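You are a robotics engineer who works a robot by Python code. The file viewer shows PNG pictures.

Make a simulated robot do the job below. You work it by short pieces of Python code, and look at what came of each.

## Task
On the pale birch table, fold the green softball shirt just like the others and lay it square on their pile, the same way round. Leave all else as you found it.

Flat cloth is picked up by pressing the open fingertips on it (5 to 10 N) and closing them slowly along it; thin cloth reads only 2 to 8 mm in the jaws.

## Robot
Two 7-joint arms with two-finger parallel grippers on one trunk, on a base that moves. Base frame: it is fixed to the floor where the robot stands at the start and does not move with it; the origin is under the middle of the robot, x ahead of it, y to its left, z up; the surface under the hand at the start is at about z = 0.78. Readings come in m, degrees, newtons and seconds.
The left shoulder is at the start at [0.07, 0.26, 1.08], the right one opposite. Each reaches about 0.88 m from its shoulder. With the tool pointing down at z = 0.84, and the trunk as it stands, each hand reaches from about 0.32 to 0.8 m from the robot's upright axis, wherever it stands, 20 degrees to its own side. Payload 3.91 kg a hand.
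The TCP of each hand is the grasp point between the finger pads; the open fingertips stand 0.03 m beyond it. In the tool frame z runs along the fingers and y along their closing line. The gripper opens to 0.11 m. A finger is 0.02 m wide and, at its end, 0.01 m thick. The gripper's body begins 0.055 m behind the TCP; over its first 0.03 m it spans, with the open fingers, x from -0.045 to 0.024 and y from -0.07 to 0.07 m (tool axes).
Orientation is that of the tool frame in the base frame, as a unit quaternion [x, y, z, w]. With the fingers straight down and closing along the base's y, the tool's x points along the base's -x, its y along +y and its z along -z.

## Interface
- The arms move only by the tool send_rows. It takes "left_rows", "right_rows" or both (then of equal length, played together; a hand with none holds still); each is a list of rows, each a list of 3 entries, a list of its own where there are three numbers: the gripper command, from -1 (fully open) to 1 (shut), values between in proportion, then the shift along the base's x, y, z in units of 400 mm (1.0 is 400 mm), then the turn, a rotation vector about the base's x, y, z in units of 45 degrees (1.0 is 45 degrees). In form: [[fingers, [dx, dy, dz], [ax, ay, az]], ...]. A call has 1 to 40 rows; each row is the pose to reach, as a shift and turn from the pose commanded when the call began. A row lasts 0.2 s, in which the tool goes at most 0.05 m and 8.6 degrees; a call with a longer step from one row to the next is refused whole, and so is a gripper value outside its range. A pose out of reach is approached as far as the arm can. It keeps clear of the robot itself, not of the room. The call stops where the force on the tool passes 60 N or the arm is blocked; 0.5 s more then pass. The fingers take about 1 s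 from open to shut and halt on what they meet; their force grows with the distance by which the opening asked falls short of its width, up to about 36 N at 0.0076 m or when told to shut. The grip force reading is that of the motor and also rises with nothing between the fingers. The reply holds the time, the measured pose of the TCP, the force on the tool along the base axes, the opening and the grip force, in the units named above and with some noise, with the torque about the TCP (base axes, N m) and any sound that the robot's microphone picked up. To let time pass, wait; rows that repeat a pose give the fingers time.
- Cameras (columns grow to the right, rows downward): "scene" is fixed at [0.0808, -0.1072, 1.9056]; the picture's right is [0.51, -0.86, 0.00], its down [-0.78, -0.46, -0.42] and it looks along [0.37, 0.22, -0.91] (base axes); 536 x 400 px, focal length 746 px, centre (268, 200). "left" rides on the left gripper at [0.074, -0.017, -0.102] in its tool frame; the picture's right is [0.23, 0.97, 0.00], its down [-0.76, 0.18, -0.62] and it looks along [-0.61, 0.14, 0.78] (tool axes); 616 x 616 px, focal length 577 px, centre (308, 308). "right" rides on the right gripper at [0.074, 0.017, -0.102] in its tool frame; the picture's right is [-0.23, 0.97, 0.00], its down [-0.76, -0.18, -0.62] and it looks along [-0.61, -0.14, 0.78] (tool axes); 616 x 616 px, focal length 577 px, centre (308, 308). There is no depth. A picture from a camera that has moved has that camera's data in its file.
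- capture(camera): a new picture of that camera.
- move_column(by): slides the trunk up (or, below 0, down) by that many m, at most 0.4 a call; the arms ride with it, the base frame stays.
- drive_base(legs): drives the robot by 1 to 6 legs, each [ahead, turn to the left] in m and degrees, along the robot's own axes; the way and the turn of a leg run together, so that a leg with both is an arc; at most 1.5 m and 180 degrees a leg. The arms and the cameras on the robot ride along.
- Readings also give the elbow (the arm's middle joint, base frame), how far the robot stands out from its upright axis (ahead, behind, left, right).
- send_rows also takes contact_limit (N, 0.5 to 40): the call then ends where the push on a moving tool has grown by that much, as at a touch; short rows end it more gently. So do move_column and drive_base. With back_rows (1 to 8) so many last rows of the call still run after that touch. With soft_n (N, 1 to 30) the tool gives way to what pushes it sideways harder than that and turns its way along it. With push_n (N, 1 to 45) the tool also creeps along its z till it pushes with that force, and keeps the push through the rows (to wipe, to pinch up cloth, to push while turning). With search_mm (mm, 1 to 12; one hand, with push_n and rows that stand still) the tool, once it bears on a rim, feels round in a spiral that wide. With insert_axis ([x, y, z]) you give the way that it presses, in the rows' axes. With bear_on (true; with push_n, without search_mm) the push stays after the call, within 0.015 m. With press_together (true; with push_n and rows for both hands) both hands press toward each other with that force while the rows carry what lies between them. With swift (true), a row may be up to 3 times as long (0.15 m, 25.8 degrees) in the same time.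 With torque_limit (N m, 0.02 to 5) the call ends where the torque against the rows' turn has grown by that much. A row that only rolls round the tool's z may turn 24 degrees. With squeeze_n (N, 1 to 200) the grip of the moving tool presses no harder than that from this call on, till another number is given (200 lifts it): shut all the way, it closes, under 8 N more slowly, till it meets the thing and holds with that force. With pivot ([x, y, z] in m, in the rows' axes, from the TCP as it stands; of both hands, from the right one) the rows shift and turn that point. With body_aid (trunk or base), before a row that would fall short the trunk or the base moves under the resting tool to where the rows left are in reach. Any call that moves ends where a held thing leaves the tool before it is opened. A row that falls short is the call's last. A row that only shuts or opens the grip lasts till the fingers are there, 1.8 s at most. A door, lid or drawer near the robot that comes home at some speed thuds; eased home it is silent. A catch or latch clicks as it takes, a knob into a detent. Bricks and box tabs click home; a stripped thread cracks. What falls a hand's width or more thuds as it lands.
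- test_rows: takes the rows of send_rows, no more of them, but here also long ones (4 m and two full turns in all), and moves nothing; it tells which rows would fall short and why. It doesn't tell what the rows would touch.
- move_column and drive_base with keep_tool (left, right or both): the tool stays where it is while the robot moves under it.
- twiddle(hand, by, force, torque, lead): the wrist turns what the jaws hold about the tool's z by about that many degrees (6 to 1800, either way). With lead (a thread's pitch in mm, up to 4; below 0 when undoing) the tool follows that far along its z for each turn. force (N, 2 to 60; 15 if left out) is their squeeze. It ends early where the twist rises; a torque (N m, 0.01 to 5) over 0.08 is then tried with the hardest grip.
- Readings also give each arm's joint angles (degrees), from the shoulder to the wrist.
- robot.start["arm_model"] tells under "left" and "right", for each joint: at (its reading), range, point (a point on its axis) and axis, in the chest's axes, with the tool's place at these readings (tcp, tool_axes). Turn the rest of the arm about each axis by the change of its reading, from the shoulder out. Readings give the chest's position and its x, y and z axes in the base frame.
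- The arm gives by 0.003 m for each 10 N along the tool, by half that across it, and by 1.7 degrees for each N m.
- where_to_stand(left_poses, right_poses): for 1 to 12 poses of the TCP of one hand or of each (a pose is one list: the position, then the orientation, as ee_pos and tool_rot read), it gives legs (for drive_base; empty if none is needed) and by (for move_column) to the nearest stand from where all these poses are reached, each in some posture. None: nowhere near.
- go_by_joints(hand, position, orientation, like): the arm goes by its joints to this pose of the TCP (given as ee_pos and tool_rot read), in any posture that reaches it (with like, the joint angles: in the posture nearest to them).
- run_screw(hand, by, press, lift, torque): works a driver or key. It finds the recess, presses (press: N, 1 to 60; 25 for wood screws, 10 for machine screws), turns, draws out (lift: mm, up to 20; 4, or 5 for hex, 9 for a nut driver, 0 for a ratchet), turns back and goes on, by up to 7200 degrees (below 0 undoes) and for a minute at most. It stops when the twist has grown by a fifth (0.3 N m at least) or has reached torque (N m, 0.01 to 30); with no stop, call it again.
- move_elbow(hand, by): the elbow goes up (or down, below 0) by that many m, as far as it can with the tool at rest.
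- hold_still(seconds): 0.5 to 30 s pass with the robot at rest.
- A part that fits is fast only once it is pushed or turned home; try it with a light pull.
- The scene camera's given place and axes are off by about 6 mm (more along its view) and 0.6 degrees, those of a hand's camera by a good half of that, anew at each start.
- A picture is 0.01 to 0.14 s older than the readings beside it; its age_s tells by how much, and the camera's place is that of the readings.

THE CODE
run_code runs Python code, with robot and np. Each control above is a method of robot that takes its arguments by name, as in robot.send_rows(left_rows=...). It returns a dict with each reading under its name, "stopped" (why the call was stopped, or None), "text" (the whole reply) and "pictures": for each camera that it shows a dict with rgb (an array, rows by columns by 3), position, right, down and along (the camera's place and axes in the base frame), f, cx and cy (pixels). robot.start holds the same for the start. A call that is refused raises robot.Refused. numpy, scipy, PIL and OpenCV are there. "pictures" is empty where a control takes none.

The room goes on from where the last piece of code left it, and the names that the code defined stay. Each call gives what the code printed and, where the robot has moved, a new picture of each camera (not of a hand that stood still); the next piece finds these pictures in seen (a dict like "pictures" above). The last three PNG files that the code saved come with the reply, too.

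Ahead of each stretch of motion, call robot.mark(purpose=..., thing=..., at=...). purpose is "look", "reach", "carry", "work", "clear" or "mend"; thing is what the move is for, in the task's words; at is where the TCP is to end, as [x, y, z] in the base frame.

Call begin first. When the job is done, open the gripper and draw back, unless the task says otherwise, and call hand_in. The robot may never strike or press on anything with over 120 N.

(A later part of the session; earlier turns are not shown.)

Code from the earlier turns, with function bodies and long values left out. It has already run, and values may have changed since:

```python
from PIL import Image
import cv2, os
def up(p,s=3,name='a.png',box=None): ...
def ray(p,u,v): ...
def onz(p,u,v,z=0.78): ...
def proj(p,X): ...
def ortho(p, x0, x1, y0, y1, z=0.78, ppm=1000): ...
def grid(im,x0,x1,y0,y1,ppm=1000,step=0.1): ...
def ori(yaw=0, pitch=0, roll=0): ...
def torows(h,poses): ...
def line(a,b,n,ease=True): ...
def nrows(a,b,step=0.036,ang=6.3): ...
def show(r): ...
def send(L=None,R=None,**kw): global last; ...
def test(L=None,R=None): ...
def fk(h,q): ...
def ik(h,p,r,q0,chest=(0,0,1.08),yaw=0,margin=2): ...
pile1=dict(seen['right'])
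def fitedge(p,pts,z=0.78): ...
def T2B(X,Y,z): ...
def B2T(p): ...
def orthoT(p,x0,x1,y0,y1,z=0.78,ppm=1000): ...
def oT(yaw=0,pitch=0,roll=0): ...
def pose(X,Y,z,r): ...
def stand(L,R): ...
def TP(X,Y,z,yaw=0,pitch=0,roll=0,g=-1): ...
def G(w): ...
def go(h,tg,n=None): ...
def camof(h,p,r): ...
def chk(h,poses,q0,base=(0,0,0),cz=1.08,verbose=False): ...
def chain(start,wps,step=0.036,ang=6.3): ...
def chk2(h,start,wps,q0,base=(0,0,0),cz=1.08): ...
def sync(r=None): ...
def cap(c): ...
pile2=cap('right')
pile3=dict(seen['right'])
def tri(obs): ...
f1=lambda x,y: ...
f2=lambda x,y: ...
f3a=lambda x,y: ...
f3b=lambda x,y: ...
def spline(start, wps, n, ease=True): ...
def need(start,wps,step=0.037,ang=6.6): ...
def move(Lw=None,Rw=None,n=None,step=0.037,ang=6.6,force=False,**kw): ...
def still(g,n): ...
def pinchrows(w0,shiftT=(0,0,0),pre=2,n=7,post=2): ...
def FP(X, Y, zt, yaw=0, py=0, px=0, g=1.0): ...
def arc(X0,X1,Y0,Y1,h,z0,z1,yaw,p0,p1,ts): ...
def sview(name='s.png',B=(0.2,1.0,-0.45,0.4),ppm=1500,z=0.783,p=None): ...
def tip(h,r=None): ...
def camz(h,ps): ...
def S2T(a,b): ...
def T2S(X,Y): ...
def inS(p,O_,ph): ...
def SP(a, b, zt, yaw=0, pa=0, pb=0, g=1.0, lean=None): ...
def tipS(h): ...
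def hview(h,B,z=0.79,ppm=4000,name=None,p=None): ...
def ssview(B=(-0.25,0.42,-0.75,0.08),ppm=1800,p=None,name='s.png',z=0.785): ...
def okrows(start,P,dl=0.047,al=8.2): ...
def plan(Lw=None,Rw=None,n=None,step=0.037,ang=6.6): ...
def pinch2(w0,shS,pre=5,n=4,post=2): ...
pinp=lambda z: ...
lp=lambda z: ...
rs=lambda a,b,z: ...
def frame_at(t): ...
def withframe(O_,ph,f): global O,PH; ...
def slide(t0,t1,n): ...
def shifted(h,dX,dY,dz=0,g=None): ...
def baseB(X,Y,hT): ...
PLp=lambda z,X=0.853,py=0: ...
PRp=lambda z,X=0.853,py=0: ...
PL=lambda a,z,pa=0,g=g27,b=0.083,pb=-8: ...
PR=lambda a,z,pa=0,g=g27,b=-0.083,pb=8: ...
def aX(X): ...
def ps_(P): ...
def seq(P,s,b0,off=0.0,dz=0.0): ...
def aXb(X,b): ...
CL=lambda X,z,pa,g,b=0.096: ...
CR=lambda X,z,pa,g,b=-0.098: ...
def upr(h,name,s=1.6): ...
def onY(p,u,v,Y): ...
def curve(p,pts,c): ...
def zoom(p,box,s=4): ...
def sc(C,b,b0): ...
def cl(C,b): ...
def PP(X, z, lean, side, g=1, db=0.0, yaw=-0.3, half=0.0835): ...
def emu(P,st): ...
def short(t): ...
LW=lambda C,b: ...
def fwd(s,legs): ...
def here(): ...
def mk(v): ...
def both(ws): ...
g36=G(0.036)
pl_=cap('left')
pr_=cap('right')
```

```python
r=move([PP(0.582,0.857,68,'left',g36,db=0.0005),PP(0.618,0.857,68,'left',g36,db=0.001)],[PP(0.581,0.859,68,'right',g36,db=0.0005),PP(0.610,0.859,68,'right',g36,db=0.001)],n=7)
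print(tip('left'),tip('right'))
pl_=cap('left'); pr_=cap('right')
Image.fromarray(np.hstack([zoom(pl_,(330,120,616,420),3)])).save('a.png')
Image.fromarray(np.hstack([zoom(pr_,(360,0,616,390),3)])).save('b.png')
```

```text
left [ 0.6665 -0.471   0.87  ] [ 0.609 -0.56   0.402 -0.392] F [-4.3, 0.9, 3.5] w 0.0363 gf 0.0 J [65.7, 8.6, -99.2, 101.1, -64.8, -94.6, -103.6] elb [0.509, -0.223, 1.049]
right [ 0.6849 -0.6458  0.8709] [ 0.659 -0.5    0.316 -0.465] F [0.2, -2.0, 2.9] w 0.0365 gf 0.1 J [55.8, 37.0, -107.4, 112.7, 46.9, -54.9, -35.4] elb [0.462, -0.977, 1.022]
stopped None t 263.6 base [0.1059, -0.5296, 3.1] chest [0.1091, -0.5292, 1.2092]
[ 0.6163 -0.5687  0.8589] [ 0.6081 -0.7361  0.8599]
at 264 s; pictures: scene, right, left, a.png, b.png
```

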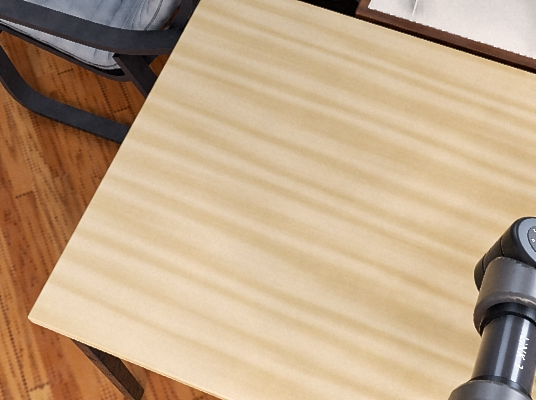

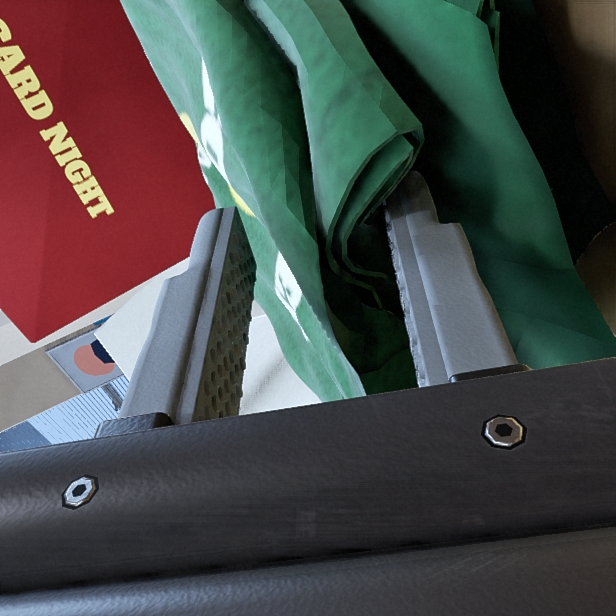

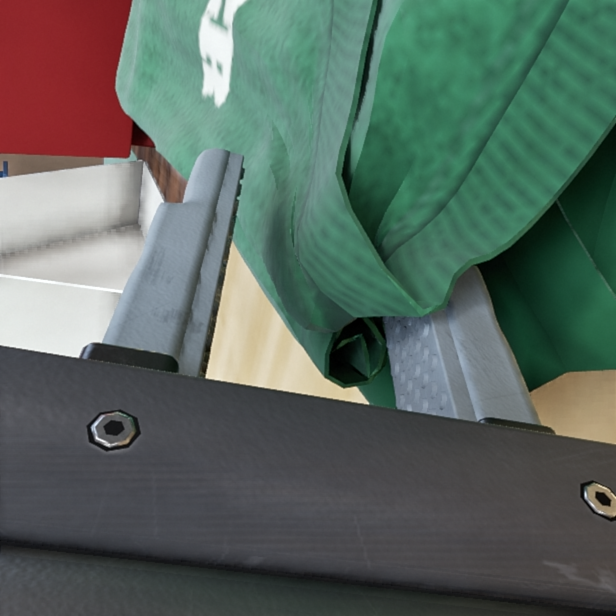

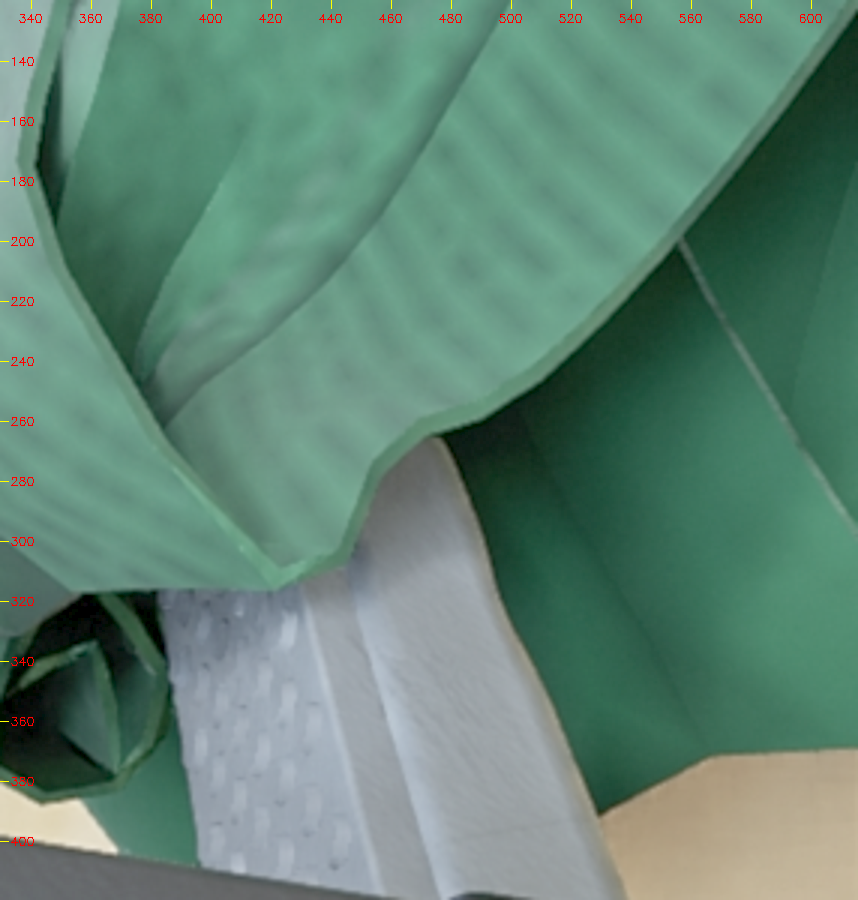

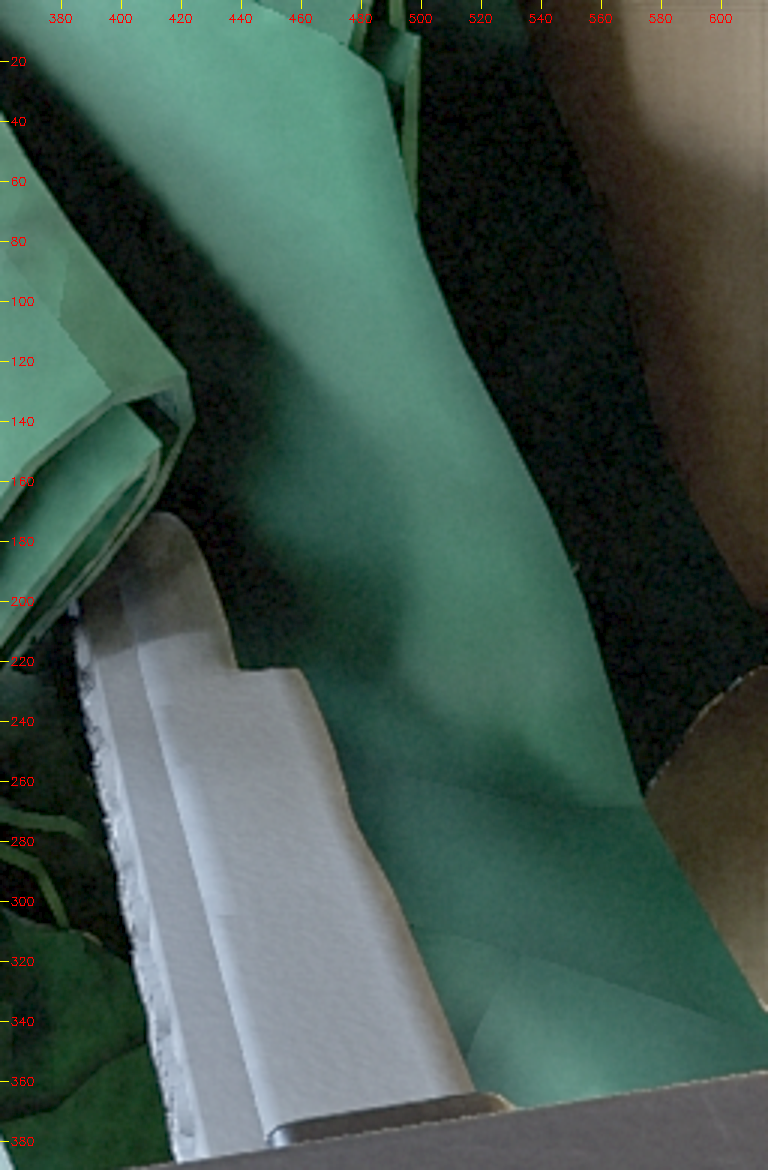

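```python
print('L notch',np.round(B2T(onz(pl_,566,372,0.823)),4),' target about (0.5835,-0.567)')
print('R notch',np.round(B2T(onz(pr_,574,268,0.822)),4))
print('R shoulder',np.round(B2T(onz(pr_,486,24,0.829)),4))
print('old R notch',[np.round(B2T(onz(pile1,168,189,z)),4) for z in(0.82,0.823)],'old R shoulder',[np.round(B2T(onz(pile1,150,236,z)),4) for z in(0.826,0.83)])
print('packet hem R',onY(pr_,421,124,-0.782),np.round(B2T(onz(pr_,421,124,0.842)),4))
print('packet hem L',np.round(B2T(onz(pl_,345,387,0.842)),4))
```

```text
L notch [ 0.5542 -0.5651  0.823 ]  target about (0.5835,-0.567)
R notch [ 0.5559 -0.7386  0.822 ]
R shoulder [ 0.5767 -0.7846  0.829 ]
old R notch [array([ 0.5914, -0.7411,  0.82  ]), array([ 0.5901, -0.7391,  0.823 ])] old R shoulder [array([ 0.6162, -0.7909,  0.826 ]), array([ 0.6142, -0.7878,  0.83  ])]
packet hem R [ 0.5617 -0.782   0.851 ] [ 0.578  -0.7705  0.842 ]
packet hem L [ 0.5995 -0.5233  0.842 ]
at 264 s; pictures: none, as the robot has not moved
```

```python
r=move([PP(0.619,0.857,68,'left',g36,db=0.001),PP(0.647,0.857,68,'left',g36,db=0.0)],[PP(0.611,0.8573,68,'right',g36,db=0.001),PP(0.648,0.8573,68,'right',g36,db=0.0)],n=7)
print(tip('left'),tip('right'))
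pl_=cap('left'); pr_=cap('right')
Image.fromarray(np.hstack([zoom(pl_,(330,120,616,420),3)])).save('a.png')
Image.fromarray(np.hstack([zoom(pr_,(360,0,616,390),3)])).save('b.png')
```

```text
left [ 0.696  -0.4672  0.8695] [ 0.608 -0.56   0.403 -0.392] F [-1.4, 1.1, 1.0] w 0.0363 gf 0.1 J [74.4, 5.4, -110.3, 96.3, -61.3, -86.1, -95.7] elb [0.529, -0.242, 1.097]
right [ 0.7209 -0.641   0.8702] [ 0.659 -0.5    0.317 -0.464] F [-2.9, -3.7, 5.9] w 0.0363 gf 0.0 J [58.2, 36.2, -104.0, 106.6, 34.2, -53.0, -24.6] elb [0.473, -0.971, 1.032]
stopped None t 265.3 base [0.1059, -0.5296, 3.1] chest [0.109, -0.5293, 1.2092]
[ 0.646  -0.5694  0.8585] [ 0.6444 -0.7368  0.8591]
at 265 s; pictures: scene, right, left, a.png, b.png
```

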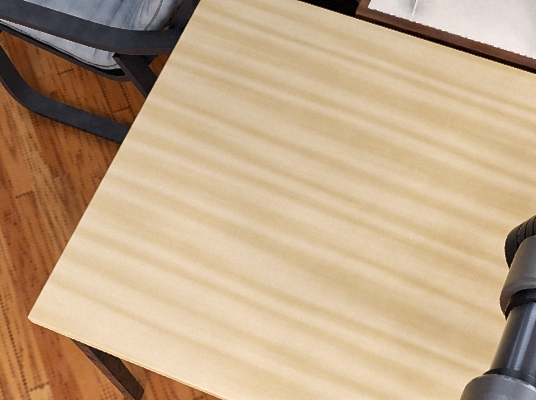

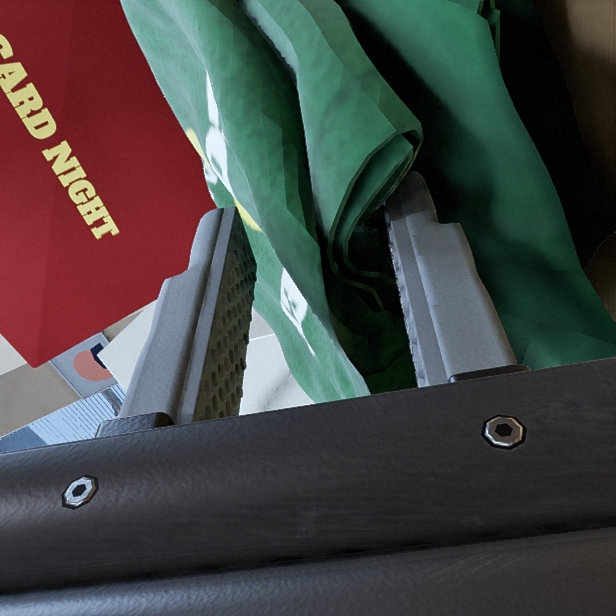

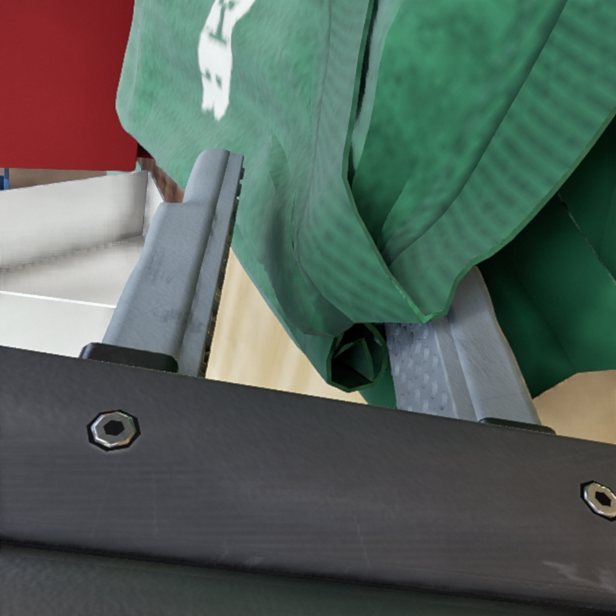

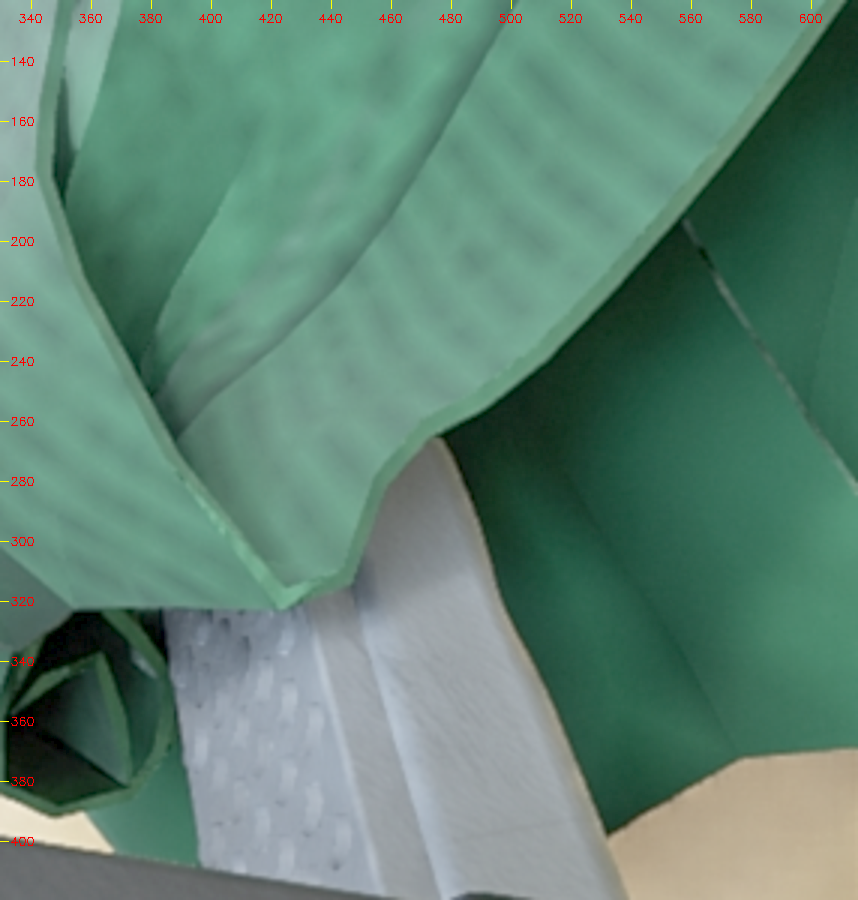

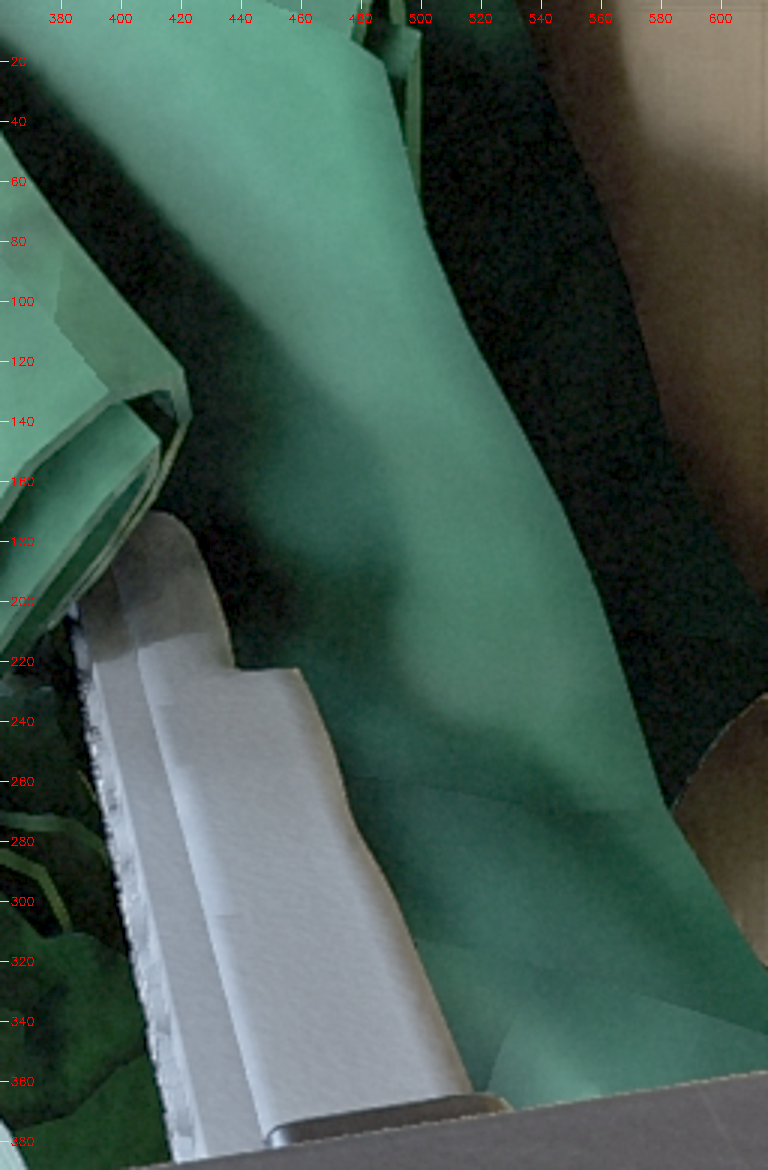

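```python
print('L notch',np.round(B2T(onz(pl_,577,373,0.823)),4),' target about (0.5835,-0.567)')
print('R notch',np.round(B2T(onz(pr_,584,270,0.822)),4),' target (0.5905,-0.740)')
print('R shoulder',np.round(B2T(onz(pr_,487,21,0.829)),4),' target (0.6147,-0.7886)')
for z in(0.782,0.79,0.80,0.808): print(z,[np.round(B2T(onz(pr_,*uv,z))[:2],3).tolist() for uv in((535,0),(560,65),(582,145),(616,200),(616,231),(600,246),(584,268))])
prev=seen['right']
g=(255*(pr_['rgb'][:330,400:].astype(float)/255)**0.35).astype(np.uint8)
g=cv2.GaussianBlur(g,(0,0),1.5)
Image.fromarray(g).resize((216*3,330*3),Image.BICUBIC).save('a.png')
```

```text
L notch [ 0.5816 -0.5677  0.823 ]  target about (0.5835,-0.567)
R notch [ 0.5892 -0.7413  0.822 ]  target (0.5905,-0.740)
R shoulder [ 0.612 -0.786  0.829]  target (0.6147,-0.7886)
0.782 [[0.657, -0.762], [0.645, -0.748], [0.634, -0.729], [0.619, -0.719], [0.617, -0.71], [0.621, -0.701], [0.625, -0.688]]
0.79 [[0.647, -0.767], [0.637, -0.754], [0.626, -0.737], [0.612, -0.728], [0.61, -0.719], [0.614, -0.711], [0.618, -0.699]]
0.8 [[0.635, -0.774], [0.626, -0.762], [0.616, -0.747], [0.604, -0.738], [0.602, -0.73], [0.606, -0.723], [0.609, -0.712]]
0.808 [[0.626, -0.779], [0.617, -0.768], [0.608, -0.754], [0.597, -0.747], [0.596, -0.739], [0.599, -0.733], [0.602, -0.723]]
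at 265 s; pictures: a.png
```

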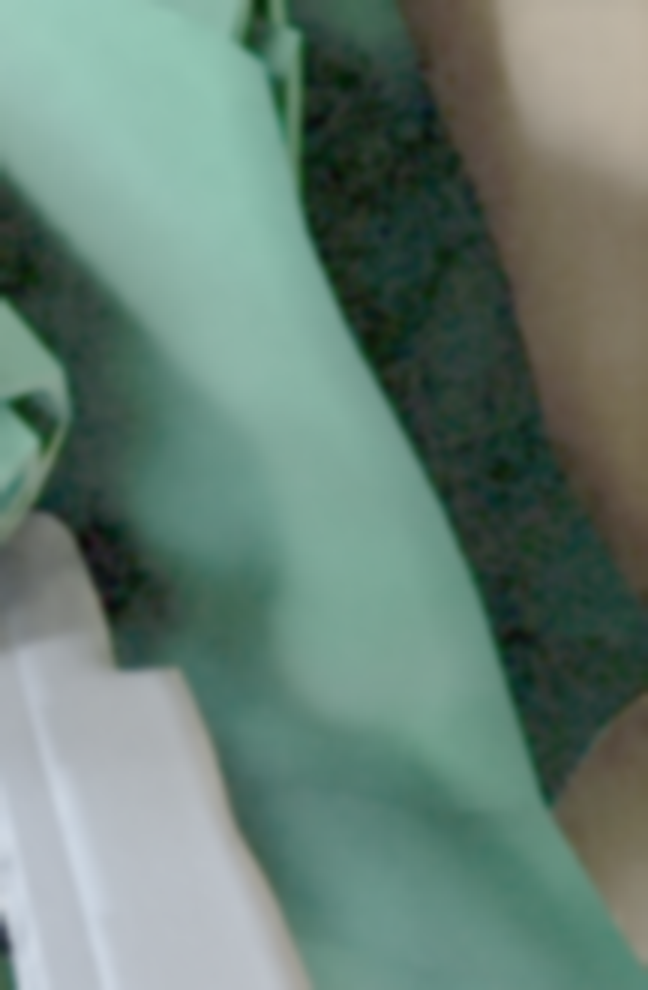

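```python
robot.mark(purpose="mend",thing="pile (draw back to its place)",at=T2B(0.58,-0.57,0.87).tolist())
zz=0.8535
r=move([PP(0.645,zz,68,'left',g36),PP(0.628,zz,68,'left',g36)],[PP(0.644,zz,68,'right',g36),PP(0.627,zz,68,'right',g36)],n=6)
print(tip('left'),tip('right'))
pl_=cap('left'); pr_=cap('right')
Image.fromarray(np.hstack([zoom(pr_,(360,0,616,390),3)])).save('b.png')
```

```text
left [ 0.6795 -0.4697  0.8674] [ 0.607 -0.557  0.406 -0.395] F [4.7, 0.4, 6.8] w 0.0352 gf 0.1 J [69.6, 6.8, -104.9, 98.5, -63.8, -91.6, -98.6] elb [0.519, -0.234, 1.07]
right [ 0.7047 -0.6436  0.8684] [ 0.656 -0.499  0.319 -0.468] F [4.5, -1.4, 7.5] w 0.0356 gf 0.1 J [57.0, 36.4, -106.6, 109.0, 42.0, -53.3, -30.3] elb [0.468, -0.973, 1.027]
stopped None t 267.0 base [0.1059, -0.5296, 3.1] chest [0.11, -0.529, 1.2095]
[ 0.6294 -0.5694  0.8567] [ 0.6281 -0.7369  0.8576]
at 267 s; pictures: scene, right, left, b.png
```

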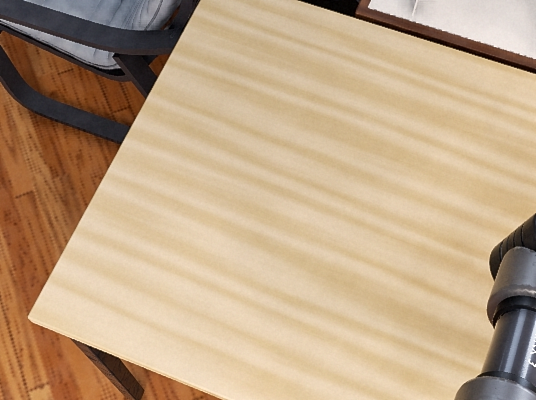

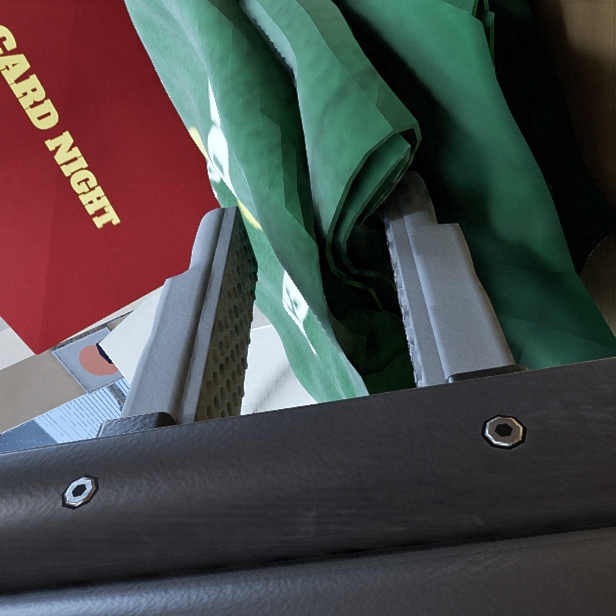

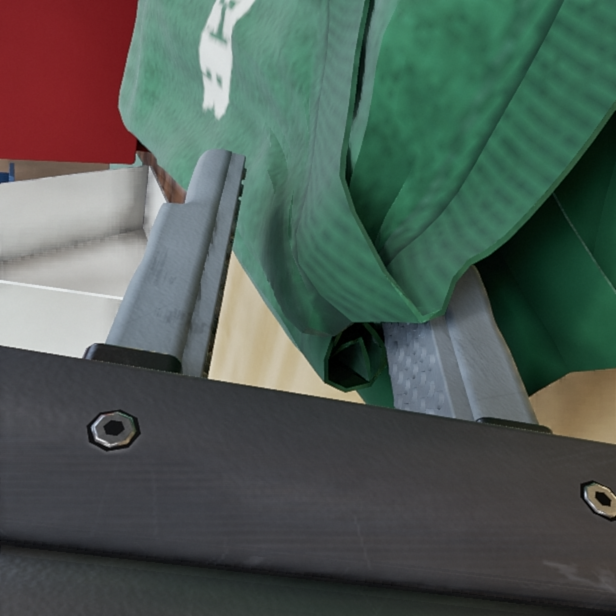

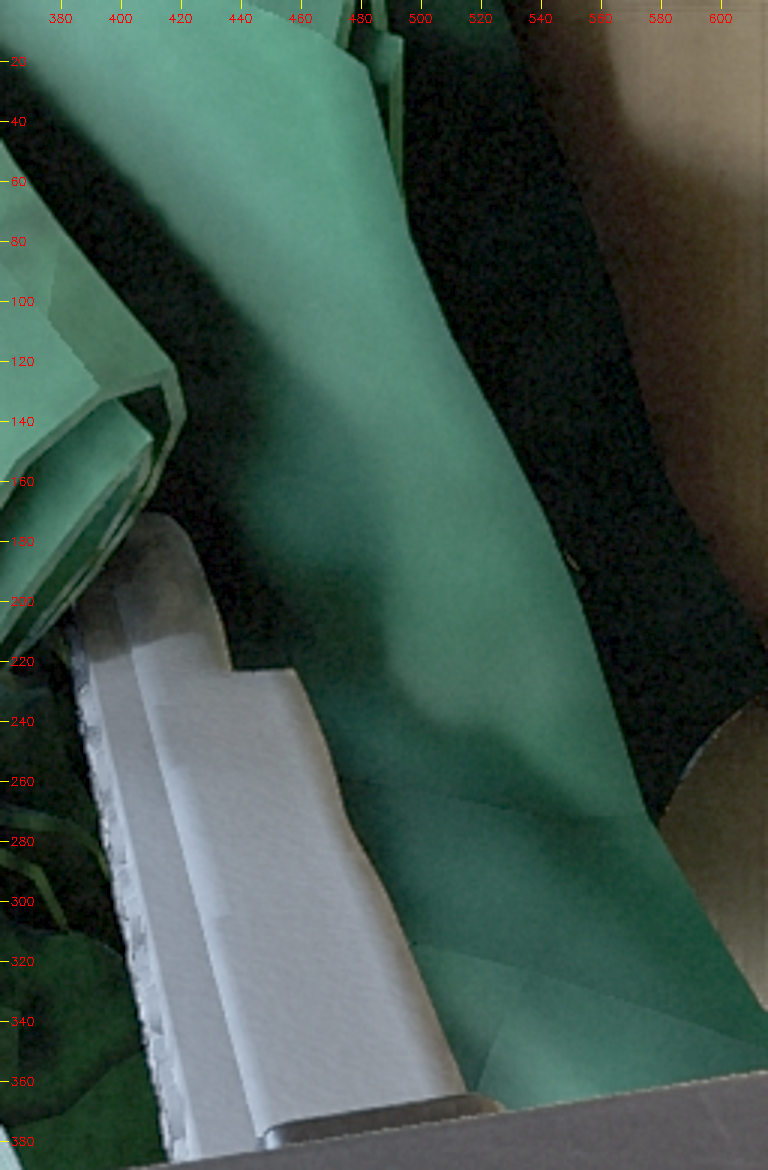

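```python
for z in(0.780,0.783): print(z,[np.round(B2T(onz(pr_,*uv,z))[:2],4).tolist() for uv in((622,226),(616,231),(600,244),(580,272),(582,157))])
print('old bottom neck edge',[np.round(B2T(onz(pile1,*uv,0.781))[:2],4).tolist() for uv in((177,135),(190,133),(205,127),(220,120),(240,108))])
print('R notch',np.round(B2T(onz(pr_,576,272,0.822)),4),'L notch',np.round(B2T(onz(pl_,571,372,0.823)),4))
```

```text
0.78 [[0.6002, -0.713], [0.6017, -0.71], [0.6061, -0.7018], [0.6115, -0.6855], [0.618, -0.7259]]
0.783 [[0.5977, -0.7163], [0.5991, -0.7135], [0.6034, -0.7055], [0.6087, -0.6896], [0.615, -0.7289]]
old bottom neck edge [[0.5723, -0.716], [0.578, -0.7054], [0.5819, -0.6905], [0.585, -0.6753], [0.5871, -0.6536]]
R notch [ 0.5729 -0.7428  0.822 ] L notch [ 0.5651 -0.5685  0.823 ]
at 267 s; pictures: none, as the robot has not moved
```

```python
r=move([PP(0.600,zz,68,'left',g36,db=0.0)],[PP(0.599,zz,68,'right',g36,db=0.0)],n=6)
print(tip('left'),tip('right'))
pl_=cap('left'); pr_=cap('right')
Image.fromarray(np.hstack([zoom(pr_,(360,0,616,390),3)])).save('b.png')
```

```text
left [ 0.652  -0.4746  0.8673] [ 0.607 -0.558  0.406 -0.396] F [1.8, 1.5, 6.9] w 0.0354 gf 0.1 J [62.2, 8.8, -96.6, 102.6, -65.2, -98.7, -106.0] elb [0.499, -0.222, 1.03]
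right [ 0.6777 -0.6483  0.8681] [ 0.655 -0.498  0.32  -0.469] F [5.6, -1.8, 8.8] w 0.0354 gf 0.1 J [54.0, 37.0, -107.6, 113.2, 51.5, -53.8, -39.8] elb [0.456, -0.977, 1.014]
stopped None t 268.6 base [0.1059, -0.5296, 3.1] chest [0.1099, -0.5289, 1.2096]
[ 0.6015 -0.5701  0.8566] [ 0.6008 -0.7376  0.8575]
at 269 s; pictures: scene, right, left, b.png
```

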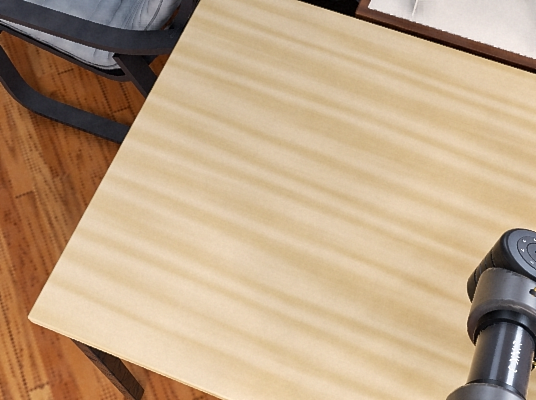

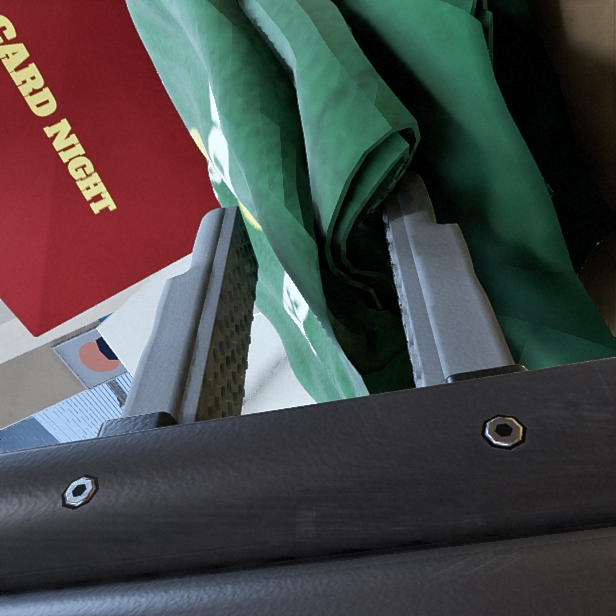

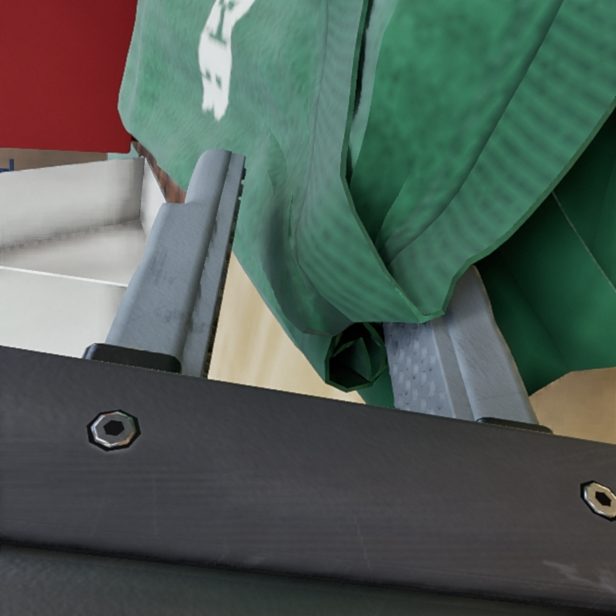

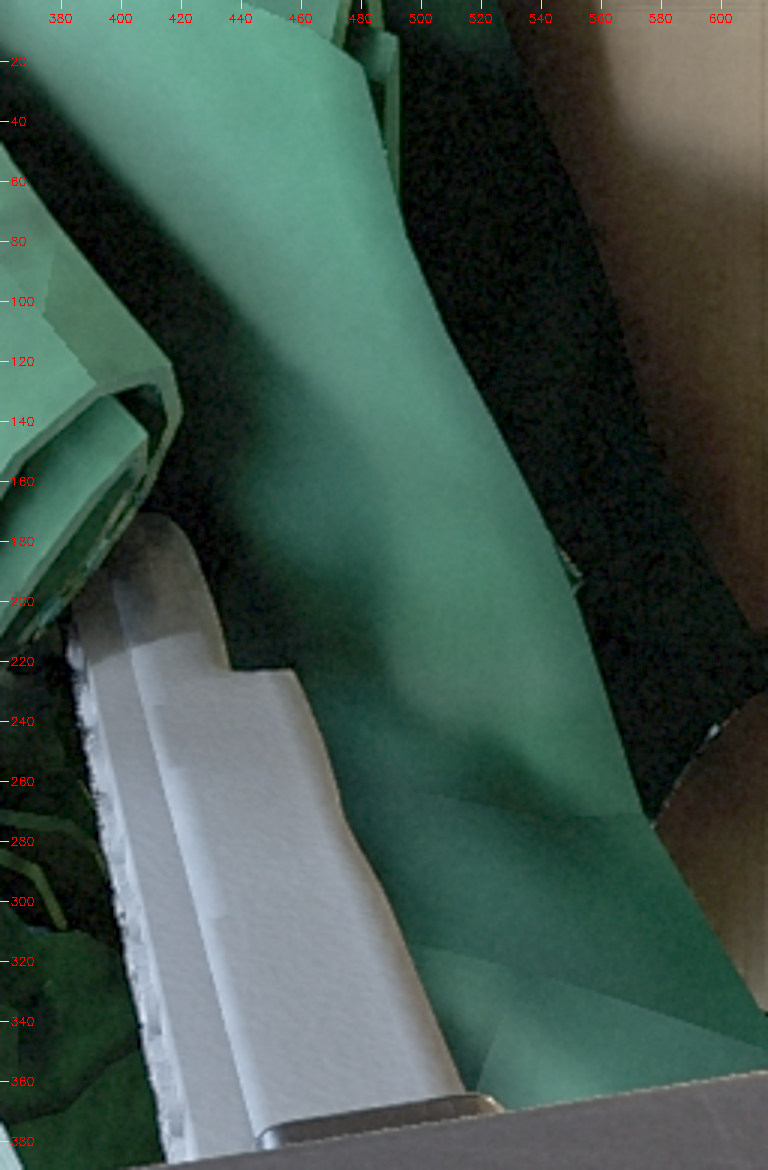

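```python
print('mid tip?',[np.round(B2T(onz(pr_,553,193,z)),4) for z in(0.798,0.802)],'old mid R tip',np.round(B2T(onz(pile1,172,162,0.801)),4))
robot.mark(purpose="clear",thing="green softball shirt (on the pile)",at=T2B(0.47,-0.57,0.88).tolist())
ws=[(0.601,0.861,68,g36),(0.600,0.867,67,g36),(0.592,0.868,66,g36),(0.575,0.868,64,g36),(0.555,0.867,62,g36),(0.535,0.867,60,g36),(0.515,0.867,58,g36),(0.50,0.867,56,g36),(0.492,0.867,55,g36)]
L,R=both(ws); t=test(L,R); print(t)
if t.startswith('every'):
    r=send(L,R); show(r); print(tip('left'),tip('right'))
    pl_=upr('left','a.png'); pr_=upr('right','b.png')
```

```text
mid tip? [array([ 0.5803, -0.7293,  0.798 ]), array([ 0.5759, -0.734 ,  0.802 ])] old mid R tip [ 0.5814 -0.7287  0.801 ]
every row is in reach
left [ 0.5471 -0.4923  0.8849] [ 0.657 -0.594  0.343 -0.313] F [-0.8, 0.3, -0.3] w 0.0365 gf 0.1 J [32.3, 9.2, -64.9, 122.5, -53.5, -110.1, -150.5] elb [0.378, -0.223, 0.898]
right [ 0.5728 -0.6666  0.8844] [ 0.699 -0.545  0.248 -0.392] F [0.7, -1.8, 1.9] w 0.0365 gf 0.0 J [34.3, 35.5, -91.0, 135.9, 79.0, -69.7, -86.7] elb [0.385, -0.971, 0.941]
stopped None t 271.0 base [0.1059, -0.5296, 3.1] chest [0.1103, -0.5292, 1.2106]
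[ 0.4917 -0.5722  0.8678] [ 0.4909 -0.74    0.8673]
at 271 s; pictures: scene, right, left, a.png, b.png
```

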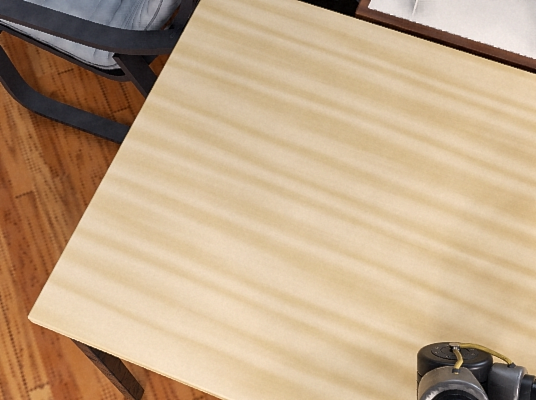

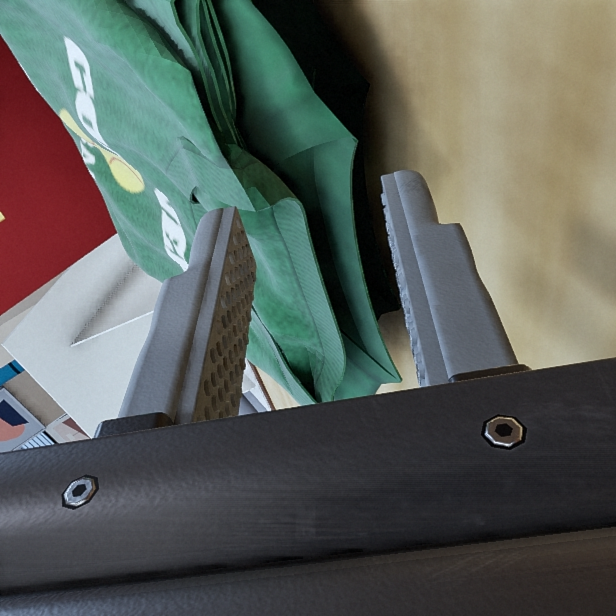

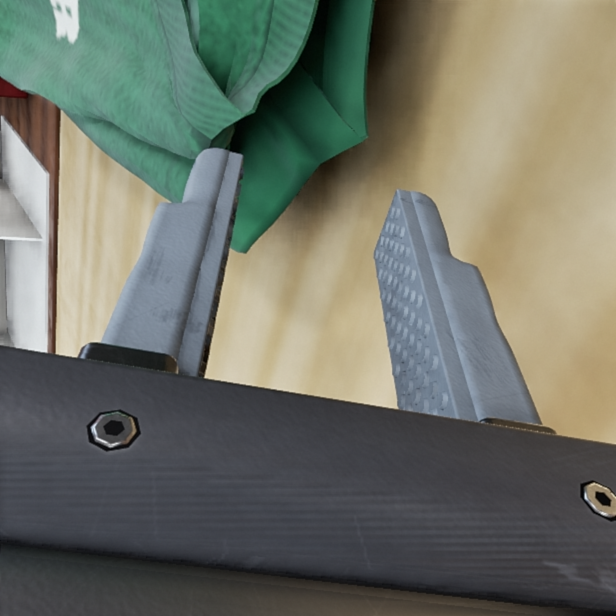

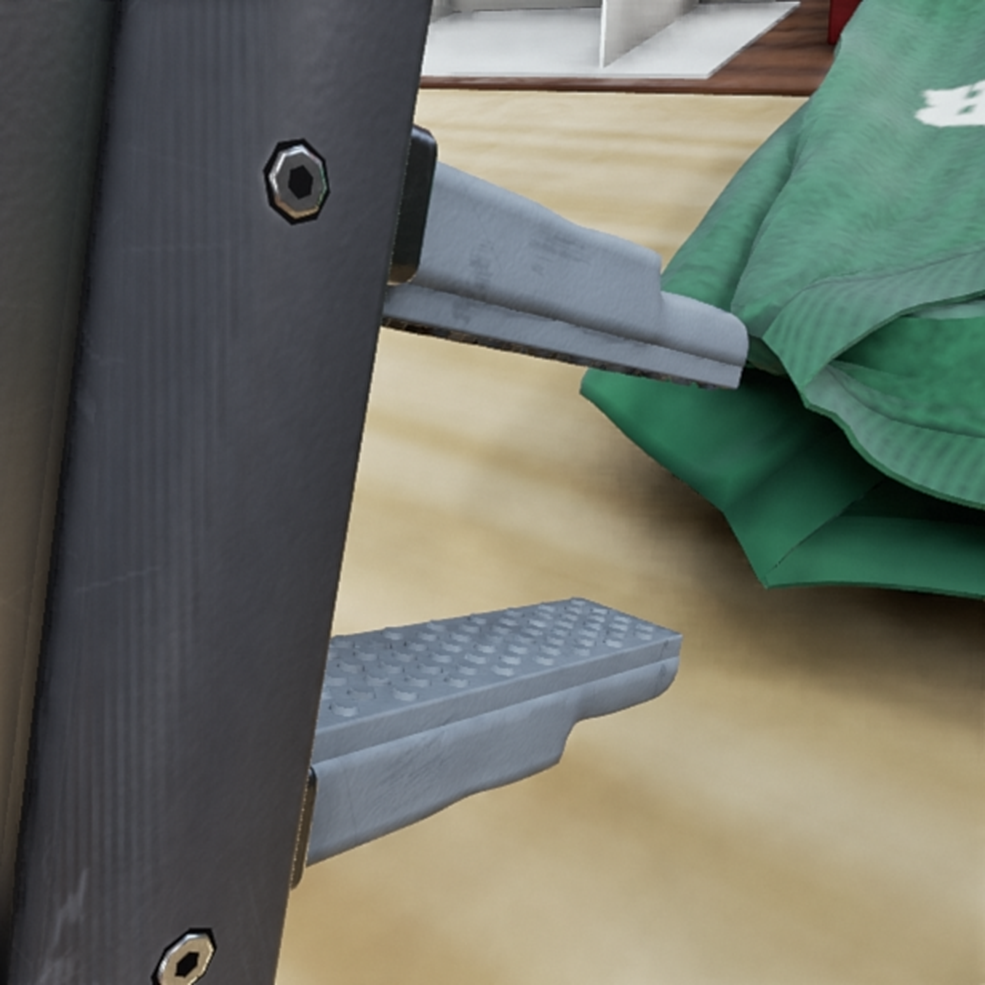

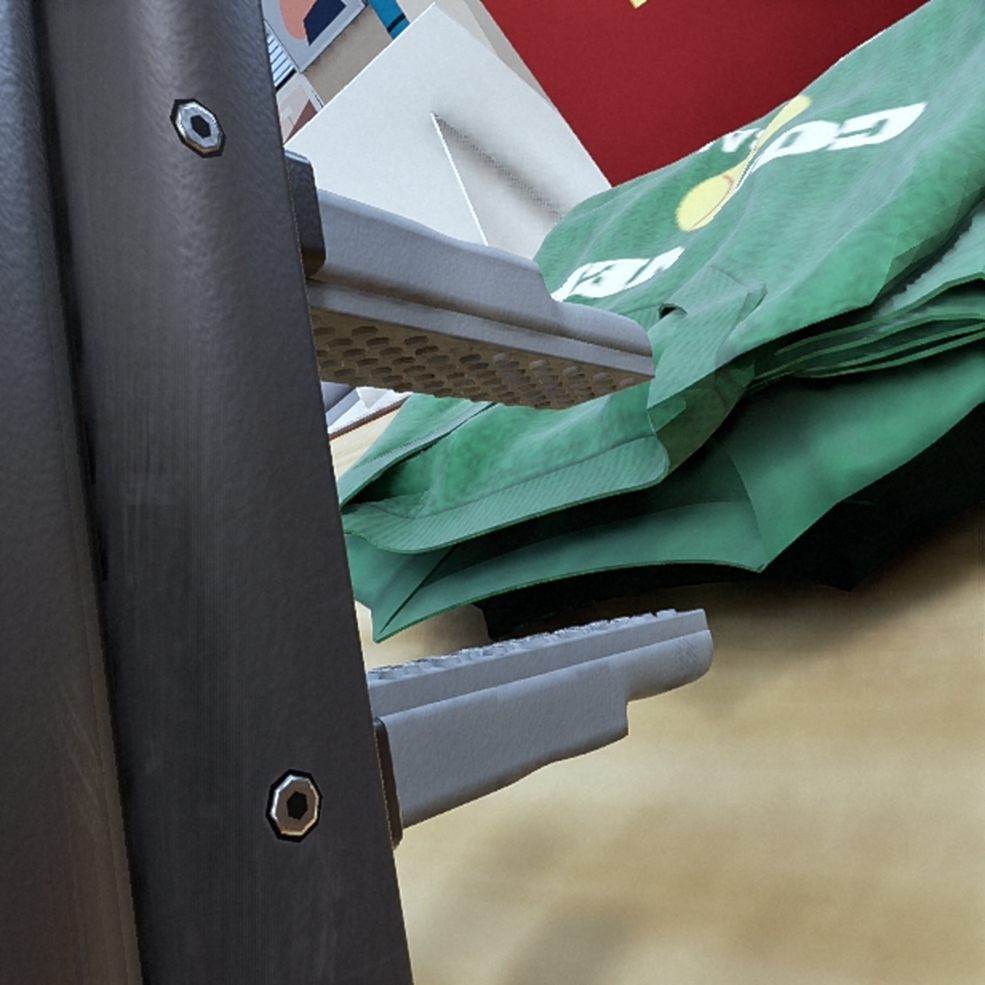

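```python
print('top tips now',np.round(B2T(onz(pl_,368,136,0.82)),4),np.round(B2T(onz(pr_,357,139,0.817)),4))
def EP(X,z,lean,side,w=0.085,half=0.103):
    c,s=np.cos(np.radians(lean)),np.sin(np.radians(lean))
    return PP(X+w/2*c,z+w/2*s,lean,side,G(w),yaw=1.3,half=half)
robot.mark(purpose="mend",thing="top shirt of the pile (push home)",at=T2B(0.577,-0.55,0.875).tolist())
L=[EP(0.495,0.832,48,'left',0.07),EP(0.51,0.824,45,'left')]; R=[EP(0.495,0.832,48,'right',0.07),EP(0.51,0.824,45,'right')]
print(test(L+[EP(0.568,0.824,45,'left'),EP(0.60,0.824,45,'left')],R+[EP(0.568,0.824,45,'right'),EP(0.60,0.824,45,'right')]))
r=move(L,R,n=5)
print(tip('left'),tip('right'))
r=move([EP(0.545,0.824,45,'left')],[EP(0.545,0.824,45,'right')],n=6)
print(tip('left'),tip('right'))
pl_=upr('left','a.png'); pr_=upr('right','b.png')
```

```text
top tips now [ 0.5255 -0.5833  0.82  ] [ 0.5351 -0.7203  0.817 ]
every row is in reach
left [ 0.5918 -0.4664  0.8751] [ 0.697 -0.603  0.29  -0.259] F [-1.1, 0.1, -0.2] w 0.0856 gf 0.0 J [26.3, 8.3, -47.8, 118.4, -44.5, -101.5, -172.3] elb [0.352, -0.225, 0.88]
right [ 0.6292 -0.6768  0.8755] [ 0.731 -0.562  0.19  -0.338] F [0.8, -1.2, 1.6] w 0.0847 gf 0.2 J [63.0, 43.9, -86.2, 125.1, -45.5, -58.5, 37.5] elb [0.467, -1.013, 1.078]
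stopped None t 273.8 base [0.1059, -0.5296, 3.1] chest [0.1104, -0.5293, 1.2091]
[ 0.5367 -0.5525  0.8542] [ 0.5417 -0.7579  0.8545]
left [ 0.626  -0.4604  0.8753] [ 0.699 -0.603  0.288 -0.255] F [-2.2, 0.8, -0.2] w 0.0856 gf 0.1 J [28.2, 7.0, -42.9, 112.9, -50.0, -97.1, -171.1] elb [0.365, -0.231, 0.888]
right [ 0.6632 -0.671   0.8755] [ 0.731 -0.561  0.19  -0.338] F [0.2, -2.1, 1.2] w 0.0847 gf 0.4 J [63.5, 42.2, -84.8, 118.5, -43.0, -54.2, 32.8] elb [0.474, -1.004, 1.079]
stopped None t 275.6 base [0.1059, -0.5296, 3.1] chest [0.1101, -0.5292, 1.2104]
[ 0.5712 -0.5517  0.8542] [ 0.5762 -0.7572  0.8545]
at 276 s; pictures: scene, right, left, a.png, b.png
```

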